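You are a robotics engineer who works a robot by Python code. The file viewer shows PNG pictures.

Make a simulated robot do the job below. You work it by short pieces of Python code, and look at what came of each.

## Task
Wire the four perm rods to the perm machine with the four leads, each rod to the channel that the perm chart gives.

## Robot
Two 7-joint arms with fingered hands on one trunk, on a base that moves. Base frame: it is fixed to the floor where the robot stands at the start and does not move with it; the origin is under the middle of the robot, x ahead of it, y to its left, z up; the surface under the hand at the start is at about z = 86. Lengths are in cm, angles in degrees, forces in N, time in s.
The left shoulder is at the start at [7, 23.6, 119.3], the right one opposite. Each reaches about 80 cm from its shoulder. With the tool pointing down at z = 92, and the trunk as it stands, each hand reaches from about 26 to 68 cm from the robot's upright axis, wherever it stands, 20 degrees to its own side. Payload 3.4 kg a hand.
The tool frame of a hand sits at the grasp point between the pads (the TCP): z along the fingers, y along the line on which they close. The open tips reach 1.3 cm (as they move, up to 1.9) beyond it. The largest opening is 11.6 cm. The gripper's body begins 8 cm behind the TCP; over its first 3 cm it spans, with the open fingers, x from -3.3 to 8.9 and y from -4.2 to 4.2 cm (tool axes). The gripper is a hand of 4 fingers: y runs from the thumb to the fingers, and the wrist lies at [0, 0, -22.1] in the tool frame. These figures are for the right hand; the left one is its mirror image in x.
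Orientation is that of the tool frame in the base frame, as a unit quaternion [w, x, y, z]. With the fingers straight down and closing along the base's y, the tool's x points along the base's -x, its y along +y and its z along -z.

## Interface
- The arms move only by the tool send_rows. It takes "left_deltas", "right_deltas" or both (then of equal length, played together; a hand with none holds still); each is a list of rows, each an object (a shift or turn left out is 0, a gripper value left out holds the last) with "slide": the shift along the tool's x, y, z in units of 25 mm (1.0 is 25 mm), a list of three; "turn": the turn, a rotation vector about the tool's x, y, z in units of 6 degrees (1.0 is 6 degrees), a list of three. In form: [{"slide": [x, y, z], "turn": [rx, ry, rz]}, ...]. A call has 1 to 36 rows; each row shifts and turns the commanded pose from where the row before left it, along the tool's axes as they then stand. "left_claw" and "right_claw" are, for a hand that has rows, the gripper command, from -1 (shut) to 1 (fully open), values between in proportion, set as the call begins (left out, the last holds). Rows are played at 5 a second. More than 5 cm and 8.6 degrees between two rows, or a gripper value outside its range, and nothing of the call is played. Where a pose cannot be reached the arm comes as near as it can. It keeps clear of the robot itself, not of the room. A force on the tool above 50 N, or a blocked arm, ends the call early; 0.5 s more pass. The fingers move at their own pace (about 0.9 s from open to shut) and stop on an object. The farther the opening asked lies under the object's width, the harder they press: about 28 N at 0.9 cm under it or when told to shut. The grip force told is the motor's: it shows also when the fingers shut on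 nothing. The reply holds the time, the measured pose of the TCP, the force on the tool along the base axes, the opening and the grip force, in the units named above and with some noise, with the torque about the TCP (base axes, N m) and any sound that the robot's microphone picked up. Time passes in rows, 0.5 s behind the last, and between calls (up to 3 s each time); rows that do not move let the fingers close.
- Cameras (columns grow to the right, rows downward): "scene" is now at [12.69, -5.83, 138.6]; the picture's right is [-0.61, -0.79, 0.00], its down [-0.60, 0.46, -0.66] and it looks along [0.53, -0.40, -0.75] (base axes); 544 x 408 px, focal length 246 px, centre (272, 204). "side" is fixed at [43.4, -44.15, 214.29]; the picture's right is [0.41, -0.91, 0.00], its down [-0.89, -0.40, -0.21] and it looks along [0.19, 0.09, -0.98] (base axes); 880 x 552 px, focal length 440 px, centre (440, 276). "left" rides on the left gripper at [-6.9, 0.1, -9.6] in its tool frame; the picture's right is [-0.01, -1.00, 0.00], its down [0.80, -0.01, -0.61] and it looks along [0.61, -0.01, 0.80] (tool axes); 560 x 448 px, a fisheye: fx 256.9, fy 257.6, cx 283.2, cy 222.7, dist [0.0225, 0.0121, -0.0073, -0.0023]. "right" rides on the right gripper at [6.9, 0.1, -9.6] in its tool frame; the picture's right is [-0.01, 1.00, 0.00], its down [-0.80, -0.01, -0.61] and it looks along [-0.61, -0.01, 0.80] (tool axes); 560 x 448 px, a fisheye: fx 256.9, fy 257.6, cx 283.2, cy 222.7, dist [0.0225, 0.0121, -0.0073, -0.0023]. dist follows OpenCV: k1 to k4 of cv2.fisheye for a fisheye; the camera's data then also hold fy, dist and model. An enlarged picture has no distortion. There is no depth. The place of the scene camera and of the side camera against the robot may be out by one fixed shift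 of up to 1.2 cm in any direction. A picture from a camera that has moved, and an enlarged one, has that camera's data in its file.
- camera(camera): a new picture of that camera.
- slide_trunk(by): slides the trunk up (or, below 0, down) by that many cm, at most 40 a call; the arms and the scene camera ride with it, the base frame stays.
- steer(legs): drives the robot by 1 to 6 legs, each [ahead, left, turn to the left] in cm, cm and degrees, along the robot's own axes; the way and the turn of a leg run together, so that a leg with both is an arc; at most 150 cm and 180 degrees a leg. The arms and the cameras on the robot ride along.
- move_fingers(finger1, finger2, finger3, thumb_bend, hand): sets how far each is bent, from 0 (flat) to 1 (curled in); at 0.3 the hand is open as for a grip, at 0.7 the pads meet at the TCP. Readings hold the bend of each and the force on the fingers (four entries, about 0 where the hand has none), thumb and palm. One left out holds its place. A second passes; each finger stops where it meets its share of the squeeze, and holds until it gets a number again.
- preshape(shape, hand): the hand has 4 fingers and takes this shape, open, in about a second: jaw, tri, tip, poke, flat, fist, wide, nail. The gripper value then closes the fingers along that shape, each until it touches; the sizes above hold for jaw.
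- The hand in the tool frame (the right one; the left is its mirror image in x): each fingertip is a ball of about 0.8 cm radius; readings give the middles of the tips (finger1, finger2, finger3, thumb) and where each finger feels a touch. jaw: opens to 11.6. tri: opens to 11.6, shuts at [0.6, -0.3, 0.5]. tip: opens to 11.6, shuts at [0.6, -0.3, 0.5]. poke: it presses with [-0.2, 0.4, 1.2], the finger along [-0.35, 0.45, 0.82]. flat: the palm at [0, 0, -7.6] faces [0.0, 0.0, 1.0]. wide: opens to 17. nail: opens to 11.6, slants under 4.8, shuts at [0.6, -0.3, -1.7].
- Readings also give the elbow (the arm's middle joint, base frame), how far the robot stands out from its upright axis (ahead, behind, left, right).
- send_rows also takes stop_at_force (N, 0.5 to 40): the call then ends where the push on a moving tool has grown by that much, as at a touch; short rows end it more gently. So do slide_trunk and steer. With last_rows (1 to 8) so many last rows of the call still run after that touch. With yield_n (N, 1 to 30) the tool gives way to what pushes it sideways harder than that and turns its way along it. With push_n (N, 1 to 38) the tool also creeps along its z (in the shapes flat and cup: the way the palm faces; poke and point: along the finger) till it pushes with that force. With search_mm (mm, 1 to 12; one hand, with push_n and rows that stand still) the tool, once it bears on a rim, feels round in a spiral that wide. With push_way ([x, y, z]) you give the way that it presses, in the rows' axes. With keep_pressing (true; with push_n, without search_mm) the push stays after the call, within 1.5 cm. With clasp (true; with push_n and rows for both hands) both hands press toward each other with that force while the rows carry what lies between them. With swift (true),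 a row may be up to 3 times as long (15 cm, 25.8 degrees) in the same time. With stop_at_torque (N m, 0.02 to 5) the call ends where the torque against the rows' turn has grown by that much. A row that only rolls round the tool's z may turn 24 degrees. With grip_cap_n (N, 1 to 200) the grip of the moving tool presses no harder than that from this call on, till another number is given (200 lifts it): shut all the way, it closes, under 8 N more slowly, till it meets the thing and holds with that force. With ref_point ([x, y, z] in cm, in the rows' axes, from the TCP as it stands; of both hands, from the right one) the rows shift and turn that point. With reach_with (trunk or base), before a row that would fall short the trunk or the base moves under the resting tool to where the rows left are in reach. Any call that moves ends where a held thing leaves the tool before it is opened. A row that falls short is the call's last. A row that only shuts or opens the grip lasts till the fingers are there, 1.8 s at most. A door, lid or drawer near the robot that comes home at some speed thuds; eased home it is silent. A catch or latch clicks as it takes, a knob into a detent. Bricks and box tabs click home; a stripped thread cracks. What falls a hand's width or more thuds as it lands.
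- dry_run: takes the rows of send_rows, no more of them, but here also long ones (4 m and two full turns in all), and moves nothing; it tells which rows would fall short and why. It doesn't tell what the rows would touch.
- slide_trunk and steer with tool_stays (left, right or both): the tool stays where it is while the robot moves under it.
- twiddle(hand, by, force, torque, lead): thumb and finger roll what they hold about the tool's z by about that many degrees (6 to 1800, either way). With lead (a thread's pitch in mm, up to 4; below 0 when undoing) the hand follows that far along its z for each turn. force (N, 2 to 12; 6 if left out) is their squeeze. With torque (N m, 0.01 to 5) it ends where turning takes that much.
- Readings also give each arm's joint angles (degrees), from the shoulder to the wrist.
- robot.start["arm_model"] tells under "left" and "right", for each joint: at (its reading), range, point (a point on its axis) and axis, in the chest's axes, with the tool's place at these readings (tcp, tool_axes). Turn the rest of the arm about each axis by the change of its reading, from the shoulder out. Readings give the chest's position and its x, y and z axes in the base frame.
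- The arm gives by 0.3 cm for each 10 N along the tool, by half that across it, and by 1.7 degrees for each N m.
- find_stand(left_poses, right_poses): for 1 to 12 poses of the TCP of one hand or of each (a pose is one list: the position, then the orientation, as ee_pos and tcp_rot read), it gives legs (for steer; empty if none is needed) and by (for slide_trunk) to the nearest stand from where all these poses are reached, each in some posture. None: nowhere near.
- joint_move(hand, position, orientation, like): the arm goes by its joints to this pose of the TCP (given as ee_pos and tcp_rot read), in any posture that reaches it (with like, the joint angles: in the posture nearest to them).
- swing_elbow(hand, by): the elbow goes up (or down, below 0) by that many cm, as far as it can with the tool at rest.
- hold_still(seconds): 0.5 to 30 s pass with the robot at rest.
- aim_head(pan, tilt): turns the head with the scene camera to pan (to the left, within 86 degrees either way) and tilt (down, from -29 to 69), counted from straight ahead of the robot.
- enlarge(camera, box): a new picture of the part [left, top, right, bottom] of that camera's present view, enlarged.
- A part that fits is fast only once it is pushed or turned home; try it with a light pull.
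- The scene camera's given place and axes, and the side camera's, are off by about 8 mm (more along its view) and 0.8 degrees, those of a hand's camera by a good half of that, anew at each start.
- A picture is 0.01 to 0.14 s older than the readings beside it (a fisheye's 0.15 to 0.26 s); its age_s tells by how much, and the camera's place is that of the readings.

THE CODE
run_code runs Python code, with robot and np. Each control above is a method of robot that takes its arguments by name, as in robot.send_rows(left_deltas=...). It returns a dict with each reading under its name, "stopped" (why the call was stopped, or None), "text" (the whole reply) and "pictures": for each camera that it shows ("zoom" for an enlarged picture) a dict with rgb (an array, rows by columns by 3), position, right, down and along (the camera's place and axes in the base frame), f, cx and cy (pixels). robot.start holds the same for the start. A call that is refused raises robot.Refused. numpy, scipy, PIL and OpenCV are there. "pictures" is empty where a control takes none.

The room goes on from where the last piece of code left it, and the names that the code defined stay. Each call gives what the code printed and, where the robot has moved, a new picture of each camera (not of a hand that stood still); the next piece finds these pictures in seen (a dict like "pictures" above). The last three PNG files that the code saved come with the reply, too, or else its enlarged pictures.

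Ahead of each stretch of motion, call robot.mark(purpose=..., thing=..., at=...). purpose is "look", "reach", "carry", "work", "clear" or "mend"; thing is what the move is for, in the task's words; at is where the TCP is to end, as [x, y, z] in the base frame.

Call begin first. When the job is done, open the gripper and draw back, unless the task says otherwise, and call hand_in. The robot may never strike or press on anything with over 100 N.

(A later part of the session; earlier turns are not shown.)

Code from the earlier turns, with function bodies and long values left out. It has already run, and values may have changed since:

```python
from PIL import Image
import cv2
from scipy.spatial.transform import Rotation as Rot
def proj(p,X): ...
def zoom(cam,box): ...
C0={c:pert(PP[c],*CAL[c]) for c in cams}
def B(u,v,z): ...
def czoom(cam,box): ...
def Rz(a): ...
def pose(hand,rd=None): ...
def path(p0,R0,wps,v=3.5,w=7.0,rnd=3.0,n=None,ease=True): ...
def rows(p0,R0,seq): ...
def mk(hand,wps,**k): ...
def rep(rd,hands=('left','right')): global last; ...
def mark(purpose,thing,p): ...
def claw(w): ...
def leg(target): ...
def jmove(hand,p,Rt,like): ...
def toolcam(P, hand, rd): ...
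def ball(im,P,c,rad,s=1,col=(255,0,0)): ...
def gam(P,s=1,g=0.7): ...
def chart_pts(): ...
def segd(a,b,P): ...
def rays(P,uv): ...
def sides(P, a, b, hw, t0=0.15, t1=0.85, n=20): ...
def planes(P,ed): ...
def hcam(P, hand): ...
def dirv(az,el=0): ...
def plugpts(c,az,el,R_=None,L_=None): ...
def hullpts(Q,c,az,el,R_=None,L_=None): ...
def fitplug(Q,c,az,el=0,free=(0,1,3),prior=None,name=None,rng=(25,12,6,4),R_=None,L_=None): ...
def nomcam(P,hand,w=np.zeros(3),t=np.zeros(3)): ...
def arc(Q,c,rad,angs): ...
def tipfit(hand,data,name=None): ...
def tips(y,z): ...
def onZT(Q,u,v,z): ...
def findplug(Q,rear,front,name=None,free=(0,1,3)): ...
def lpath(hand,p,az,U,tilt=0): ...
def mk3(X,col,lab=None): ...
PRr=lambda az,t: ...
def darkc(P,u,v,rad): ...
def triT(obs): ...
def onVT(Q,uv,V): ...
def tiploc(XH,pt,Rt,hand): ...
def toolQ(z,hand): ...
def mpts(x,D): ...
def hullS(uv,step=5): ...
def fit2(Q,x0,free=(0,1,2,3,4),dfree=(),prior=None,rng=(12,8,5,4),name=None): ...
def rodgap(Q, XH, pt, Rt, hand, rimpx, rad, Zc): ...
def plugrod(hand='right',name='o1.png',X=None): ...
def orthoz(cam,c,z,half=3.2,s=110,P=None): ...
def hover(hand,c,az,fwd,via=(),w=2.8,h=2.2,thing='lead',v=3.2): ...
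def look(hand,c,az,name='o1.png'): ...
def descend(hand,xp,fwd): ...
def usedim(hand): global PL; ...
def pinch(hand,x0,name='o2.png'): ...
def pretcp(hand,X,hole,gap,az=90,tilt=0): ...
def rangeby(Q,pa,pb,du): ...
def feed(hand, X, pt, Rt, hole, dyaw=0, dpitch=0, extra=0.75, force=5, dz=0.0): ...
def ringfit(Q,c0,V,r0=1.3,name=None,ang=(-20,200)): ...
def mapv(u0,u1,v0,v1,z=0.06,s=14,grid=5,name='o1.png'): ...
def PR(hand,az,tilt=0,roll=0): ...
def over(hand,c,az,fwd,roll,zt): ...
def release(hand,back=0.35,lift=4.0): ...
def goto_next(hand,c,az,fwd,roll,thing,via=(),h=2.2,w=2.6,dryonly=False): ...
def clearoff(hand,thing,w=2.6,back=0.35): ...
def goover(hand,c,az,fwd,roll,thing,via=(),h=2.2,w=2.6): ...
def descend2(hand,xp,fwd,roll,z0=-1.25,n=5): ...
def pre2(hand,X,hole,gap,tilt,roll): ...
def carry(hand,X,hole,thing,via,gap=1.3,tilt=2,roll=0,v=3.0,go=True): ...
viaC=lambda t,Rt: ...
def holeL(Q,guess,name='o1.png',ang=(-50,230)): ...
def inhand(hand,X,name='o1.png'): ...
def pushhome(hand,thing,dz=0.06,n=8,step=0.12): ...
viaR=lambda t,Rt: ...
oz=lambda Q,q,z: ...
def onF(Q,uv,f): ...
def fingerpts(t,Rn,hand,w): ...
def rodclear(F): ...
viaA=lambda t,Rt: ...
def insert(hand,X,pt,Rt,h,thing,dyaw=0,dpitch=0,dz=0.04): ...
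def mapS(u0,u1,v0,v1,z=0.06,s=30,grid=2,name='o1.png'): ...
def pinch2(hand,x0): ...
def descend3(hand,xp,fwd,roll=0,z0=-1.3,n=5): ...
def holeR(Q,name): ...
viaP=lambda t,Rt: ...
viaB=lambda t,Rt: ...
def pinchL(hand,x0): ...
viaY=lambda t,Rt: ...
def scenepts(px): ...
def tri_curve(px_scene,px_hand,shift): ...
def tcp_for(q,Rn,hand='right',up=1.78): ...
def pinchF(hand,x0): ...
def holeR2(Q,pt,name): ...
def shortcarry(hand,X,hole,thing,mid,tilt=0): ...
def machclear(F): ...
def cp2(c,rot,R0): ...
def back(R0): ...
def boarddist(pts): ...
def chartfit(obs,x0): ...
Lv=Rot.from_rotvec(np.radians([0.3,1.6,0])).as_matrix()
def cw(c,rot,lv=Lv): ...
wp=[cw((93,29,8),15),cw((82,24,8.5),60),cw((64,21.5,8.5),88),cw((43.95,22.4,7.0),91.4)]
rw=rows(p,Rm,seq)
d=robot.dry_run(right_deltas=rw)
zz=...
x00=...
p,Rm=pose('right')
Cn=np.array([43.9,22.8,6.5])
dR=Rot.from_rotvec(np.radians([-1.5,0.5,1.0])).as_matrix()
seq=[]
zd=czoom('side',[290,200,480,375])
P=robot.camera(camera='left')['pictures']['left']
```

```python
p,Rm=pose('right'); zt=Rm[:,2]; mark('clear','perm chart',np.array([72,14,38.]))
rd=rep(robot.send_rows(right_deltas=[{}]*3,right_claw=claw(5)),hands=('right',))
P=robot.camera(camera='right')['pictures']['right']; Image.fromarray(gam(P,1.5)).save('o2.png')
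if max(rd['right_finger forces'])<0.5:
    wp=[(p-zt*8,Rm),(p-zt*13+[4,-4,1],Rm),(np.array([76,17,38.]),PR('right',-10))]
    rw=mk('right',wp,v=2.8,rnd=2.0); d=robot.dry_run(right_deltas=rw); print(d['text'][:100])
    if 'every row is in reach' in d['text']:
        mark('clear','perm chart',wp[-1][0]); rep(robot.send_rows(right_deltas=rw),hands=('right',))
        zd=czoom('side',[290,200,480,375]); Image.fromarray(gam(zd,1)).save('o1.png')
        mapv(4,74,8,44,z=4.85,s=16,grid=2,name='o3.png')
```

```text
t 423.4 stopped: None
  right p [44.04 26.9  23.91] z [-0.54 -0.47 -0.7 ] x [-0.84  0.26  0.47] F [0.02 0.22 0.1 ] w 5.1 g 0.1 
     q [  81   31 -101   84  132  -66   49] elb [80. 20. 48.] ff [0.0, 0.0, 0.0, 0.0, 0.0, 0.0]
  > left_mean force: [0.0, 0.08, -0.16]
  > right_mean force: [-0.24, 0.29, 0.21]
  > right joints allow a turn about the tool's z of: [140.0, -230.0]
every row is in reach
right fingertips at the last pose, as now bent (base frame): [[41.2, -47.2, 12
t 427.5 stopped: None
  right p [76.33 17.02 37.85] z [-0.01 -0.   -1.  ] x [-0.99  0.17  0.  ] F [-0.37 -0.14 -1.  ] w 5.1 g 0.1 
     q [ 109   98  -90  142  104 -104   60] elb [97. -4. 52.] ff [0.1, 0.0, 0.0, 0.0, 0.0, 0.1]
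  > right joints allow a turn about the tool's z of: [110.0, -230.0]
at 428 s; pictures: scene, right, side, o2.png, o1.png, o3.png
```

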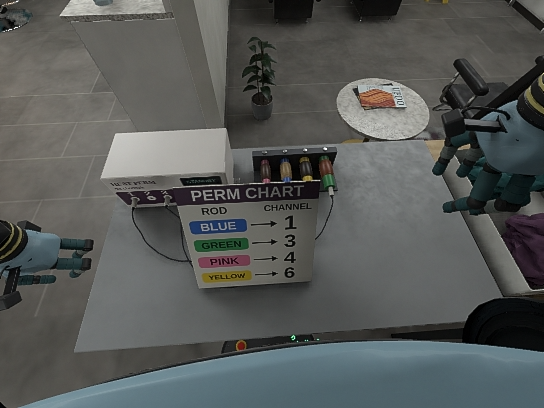

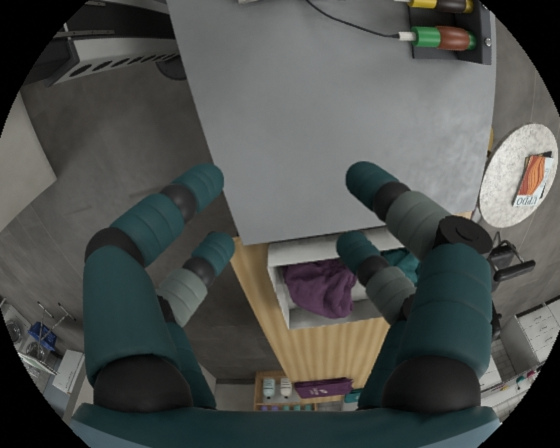

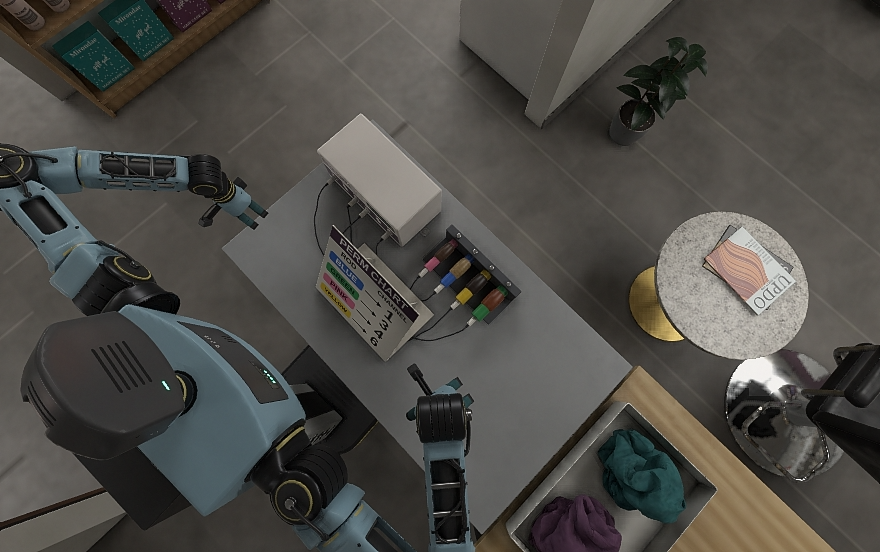

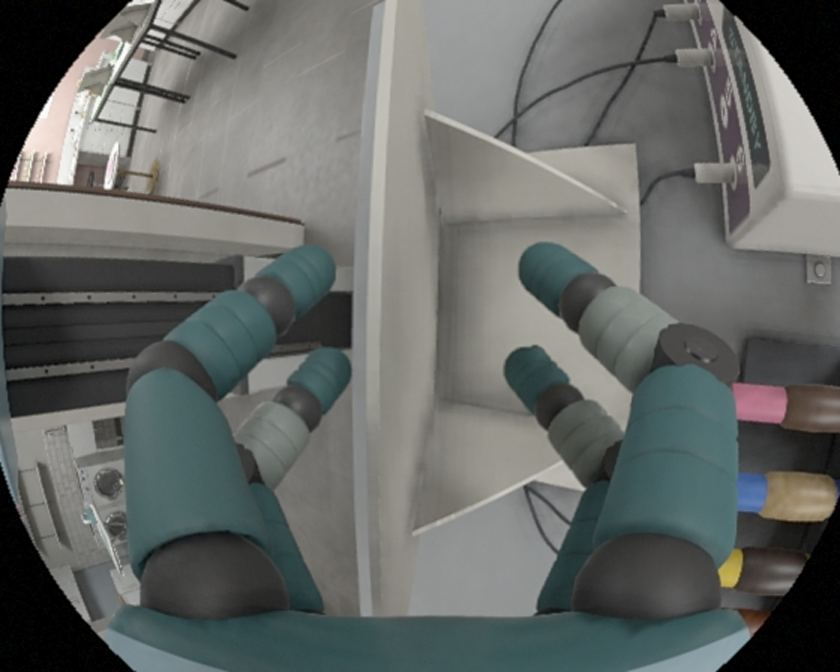

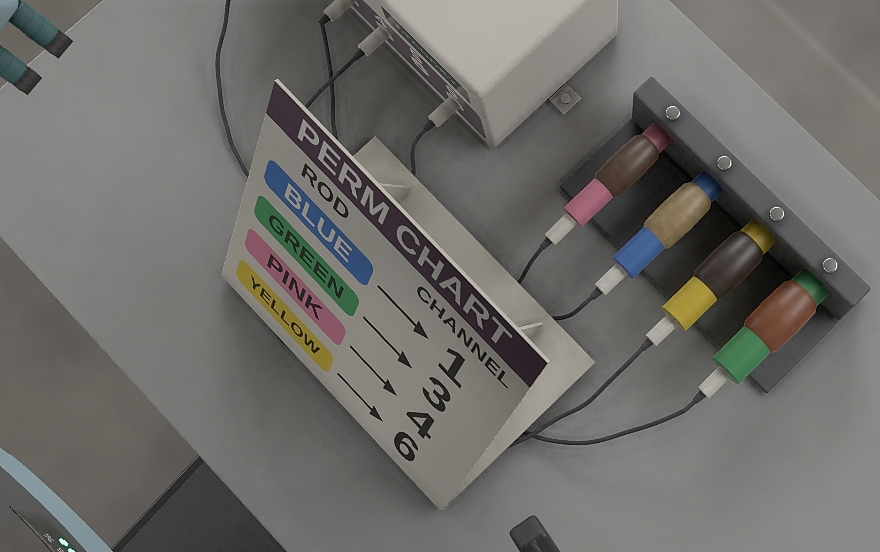

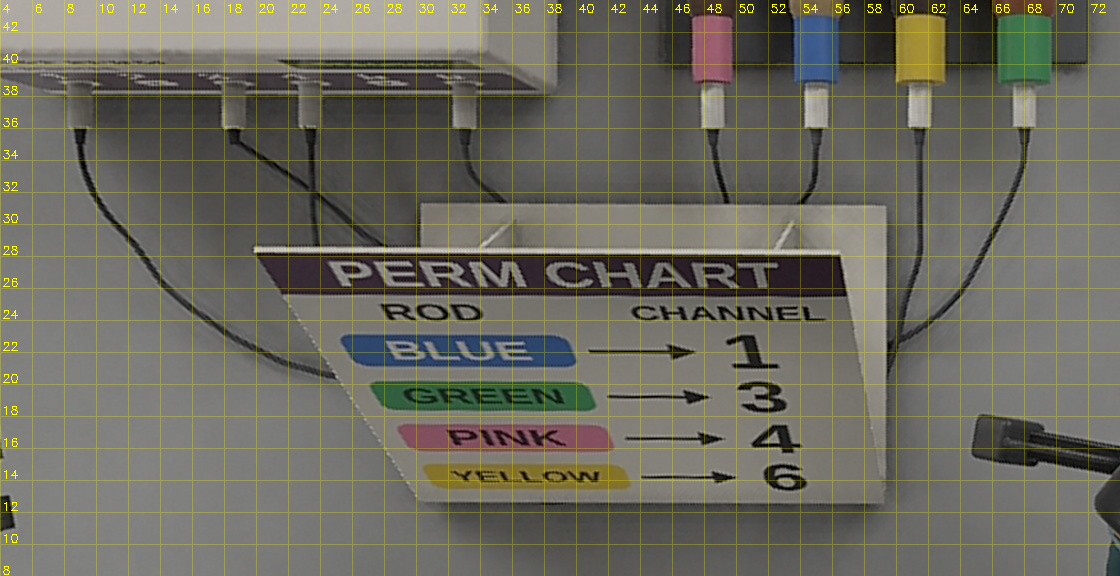

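```python
zz=czoom('scene',[150,130,370,310]); Image.fromarray(gam(zz,2)).save('o1.png')
x1=chartfit([(zd,{'fl':(221,275),'fr':(443,508),'tl':(276,80),'tr':(547,361),'br':(594,362),'bl':(376,136)})],[44,22,1,0,0,0,0])
def cpt(x,q): return x[:3]+Rot.from_rotvec(np.radians(x[3:6])).as_matrix()@np.array(q,float)
for nm,q in (('base',(0,0,0)),('com',(0,-1.2,8)),('box',(0,0,13)),('board',(0,-2.1,13)),('top',(0,5.4,26))):
    d=cpt(x1,q)-cpt(x00,q); print(nm,np.round(d,2),round(float(np.linalg.norm(d)),2))
mapv(4,38,31,43,z=4.85,s=30,grid=2,name='o2.png'); mapv(44,74,29,43,z=4.85,s=32,grid=2,name='o3.png');
```

```text
centre,lift [43.87 22.02  0.72] tilt about U,V,Z [ 0.8  0.2 -0.2] res [ 1.8 -0.2 -1.5  1.5  0.   0.3  0.3 -0.2  0.4 -1.  -1.1 -0.4]
base [-0.02 -3.35  0.21] 3.35
com [-0.01 -3.5   0.18] 3.5
box [-0.   -3.59  0.21] 3.6
board [-0.   -3.59  0.17] 3.6
top [ 0.01 -3.84  0.31] 3.85
at 428 s; pictures: o1.png, o2.png, o3.png
```

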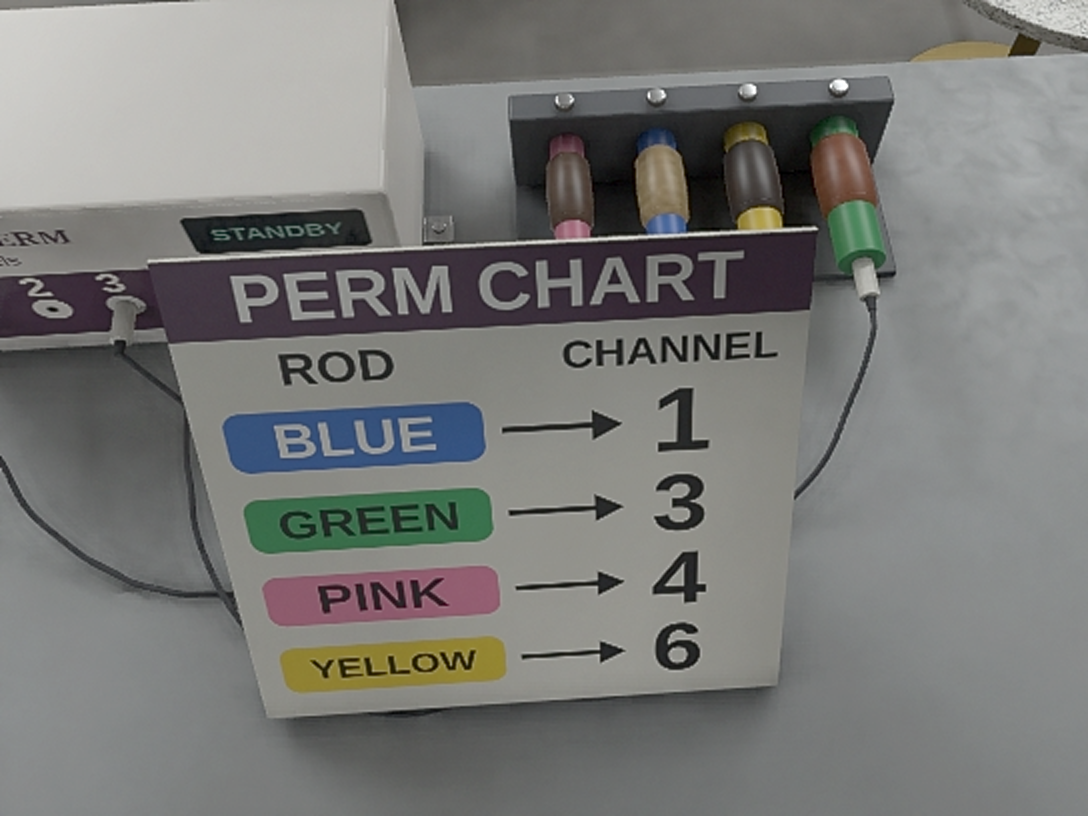

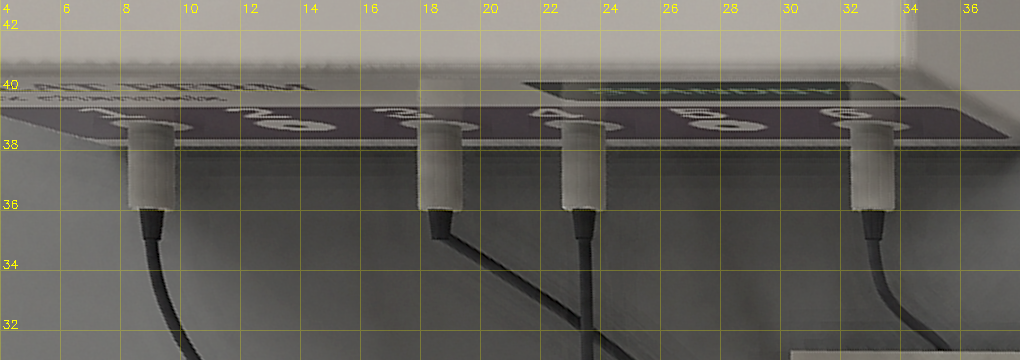

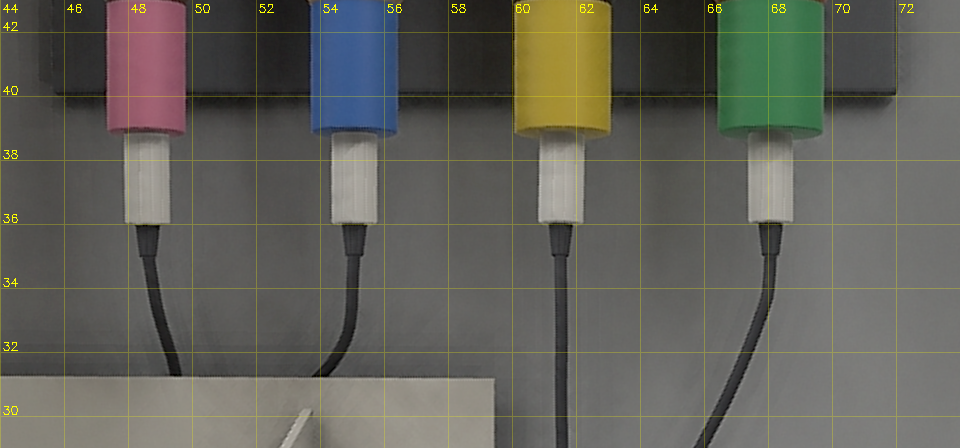

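```python
a=zoom('side',[290,200,480,375])['rgb'].astype(float)
mark('clear','hands',pose('left')[0])
rd=rep(robot.send_rows(left_deltas=[{}]*5,right_deltas=[{}]*5,left_claw=1,right_claw=1))
robot.hold_still(seconds=2)
zd=czoom('side',[290,200,480,375]); b=zd['rgb'].astype(float); Image.fromarray(gam(zd,1)).save('o1.png')
ga,gb=[cv2.GaussianBlur(im.mean(2).astype(np.float32),(0,0),1) for im in (a,b)]
print('chart shift px',cv2.phaseCorrelate(ga[100:460,230:540],gb[100:460,230:540]))
```

```text
t 429.7 stopped: None
  left p [ 8.34 14.19 19.16] z [ 0.   -0.01 -1.  ] x [-0.18  0.98 -0.01] F [-0.48  0.14 -0.4 ] w 11.54 g 0.1 
     q [ 13  99 -41 131  79 -64 -45] elb [ -5. -10.  55.] ff [0.0, 0.1, 0.0, 0.0, 0.0, 0.0]
  right p [76.23 17.02 37.87] z [-0. -0. -1.] x [-0.99  0.17  0.  ] F [ 0.13 -0.06  0.  ] w 11.57 g 0.0 
     q [ 109   97  -89  142  104 -104   60] elb [97. -4. 52.] ff [0.1, 0.0, 0.0, 0.1, 0.0, 0.1]
  > left_mean force: [-0.05, 0.11, -0.13]
  > right_mean force: [-0.07, -0.3, 0.15]
  > left joints allow a turn about the tool's z of: [120.0, -210.0]
  > right joints allow a turn about the tool's z of: [110.0, -230.0]
chart shift px ((-0.0036189764445282435, 0.0013389282523235124), 1.002129472957717)
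at 432 s; pictures: scene, right, left, side, o1.png
```

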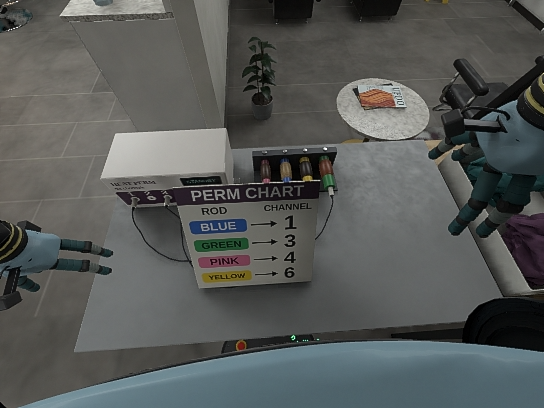

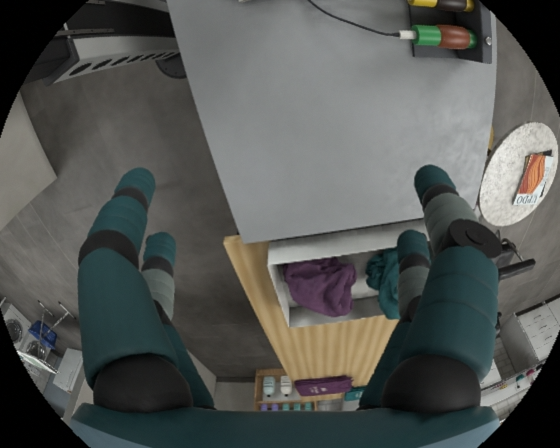

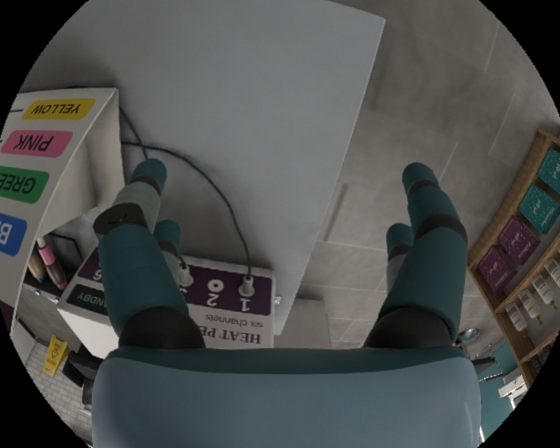

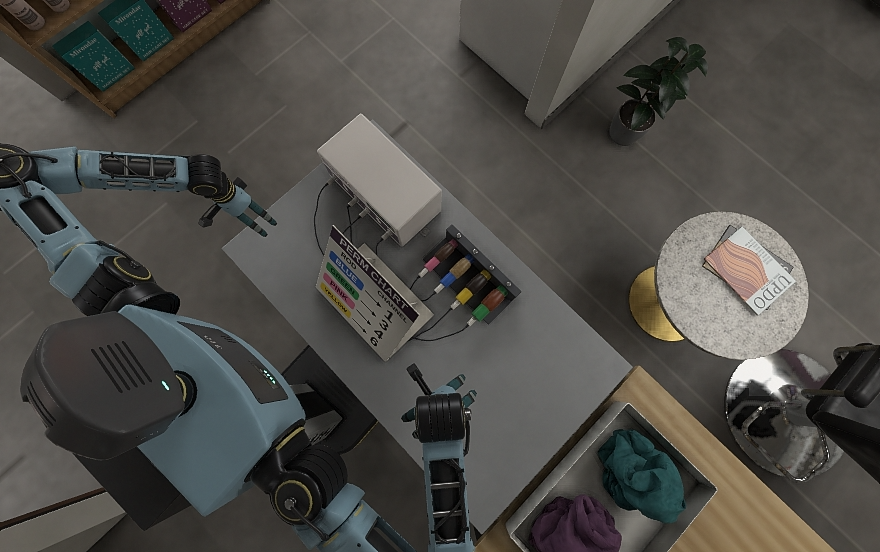

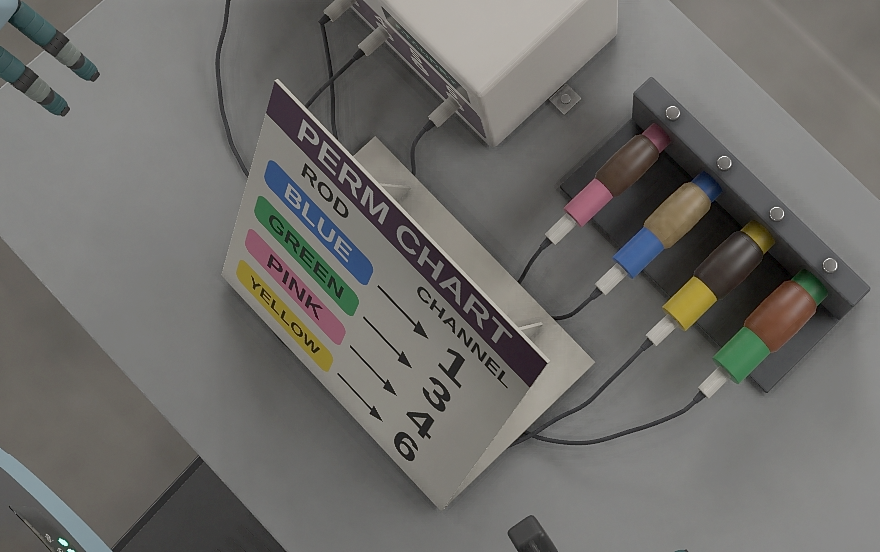

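Request:
hand_in()

```text
Handed in.
```

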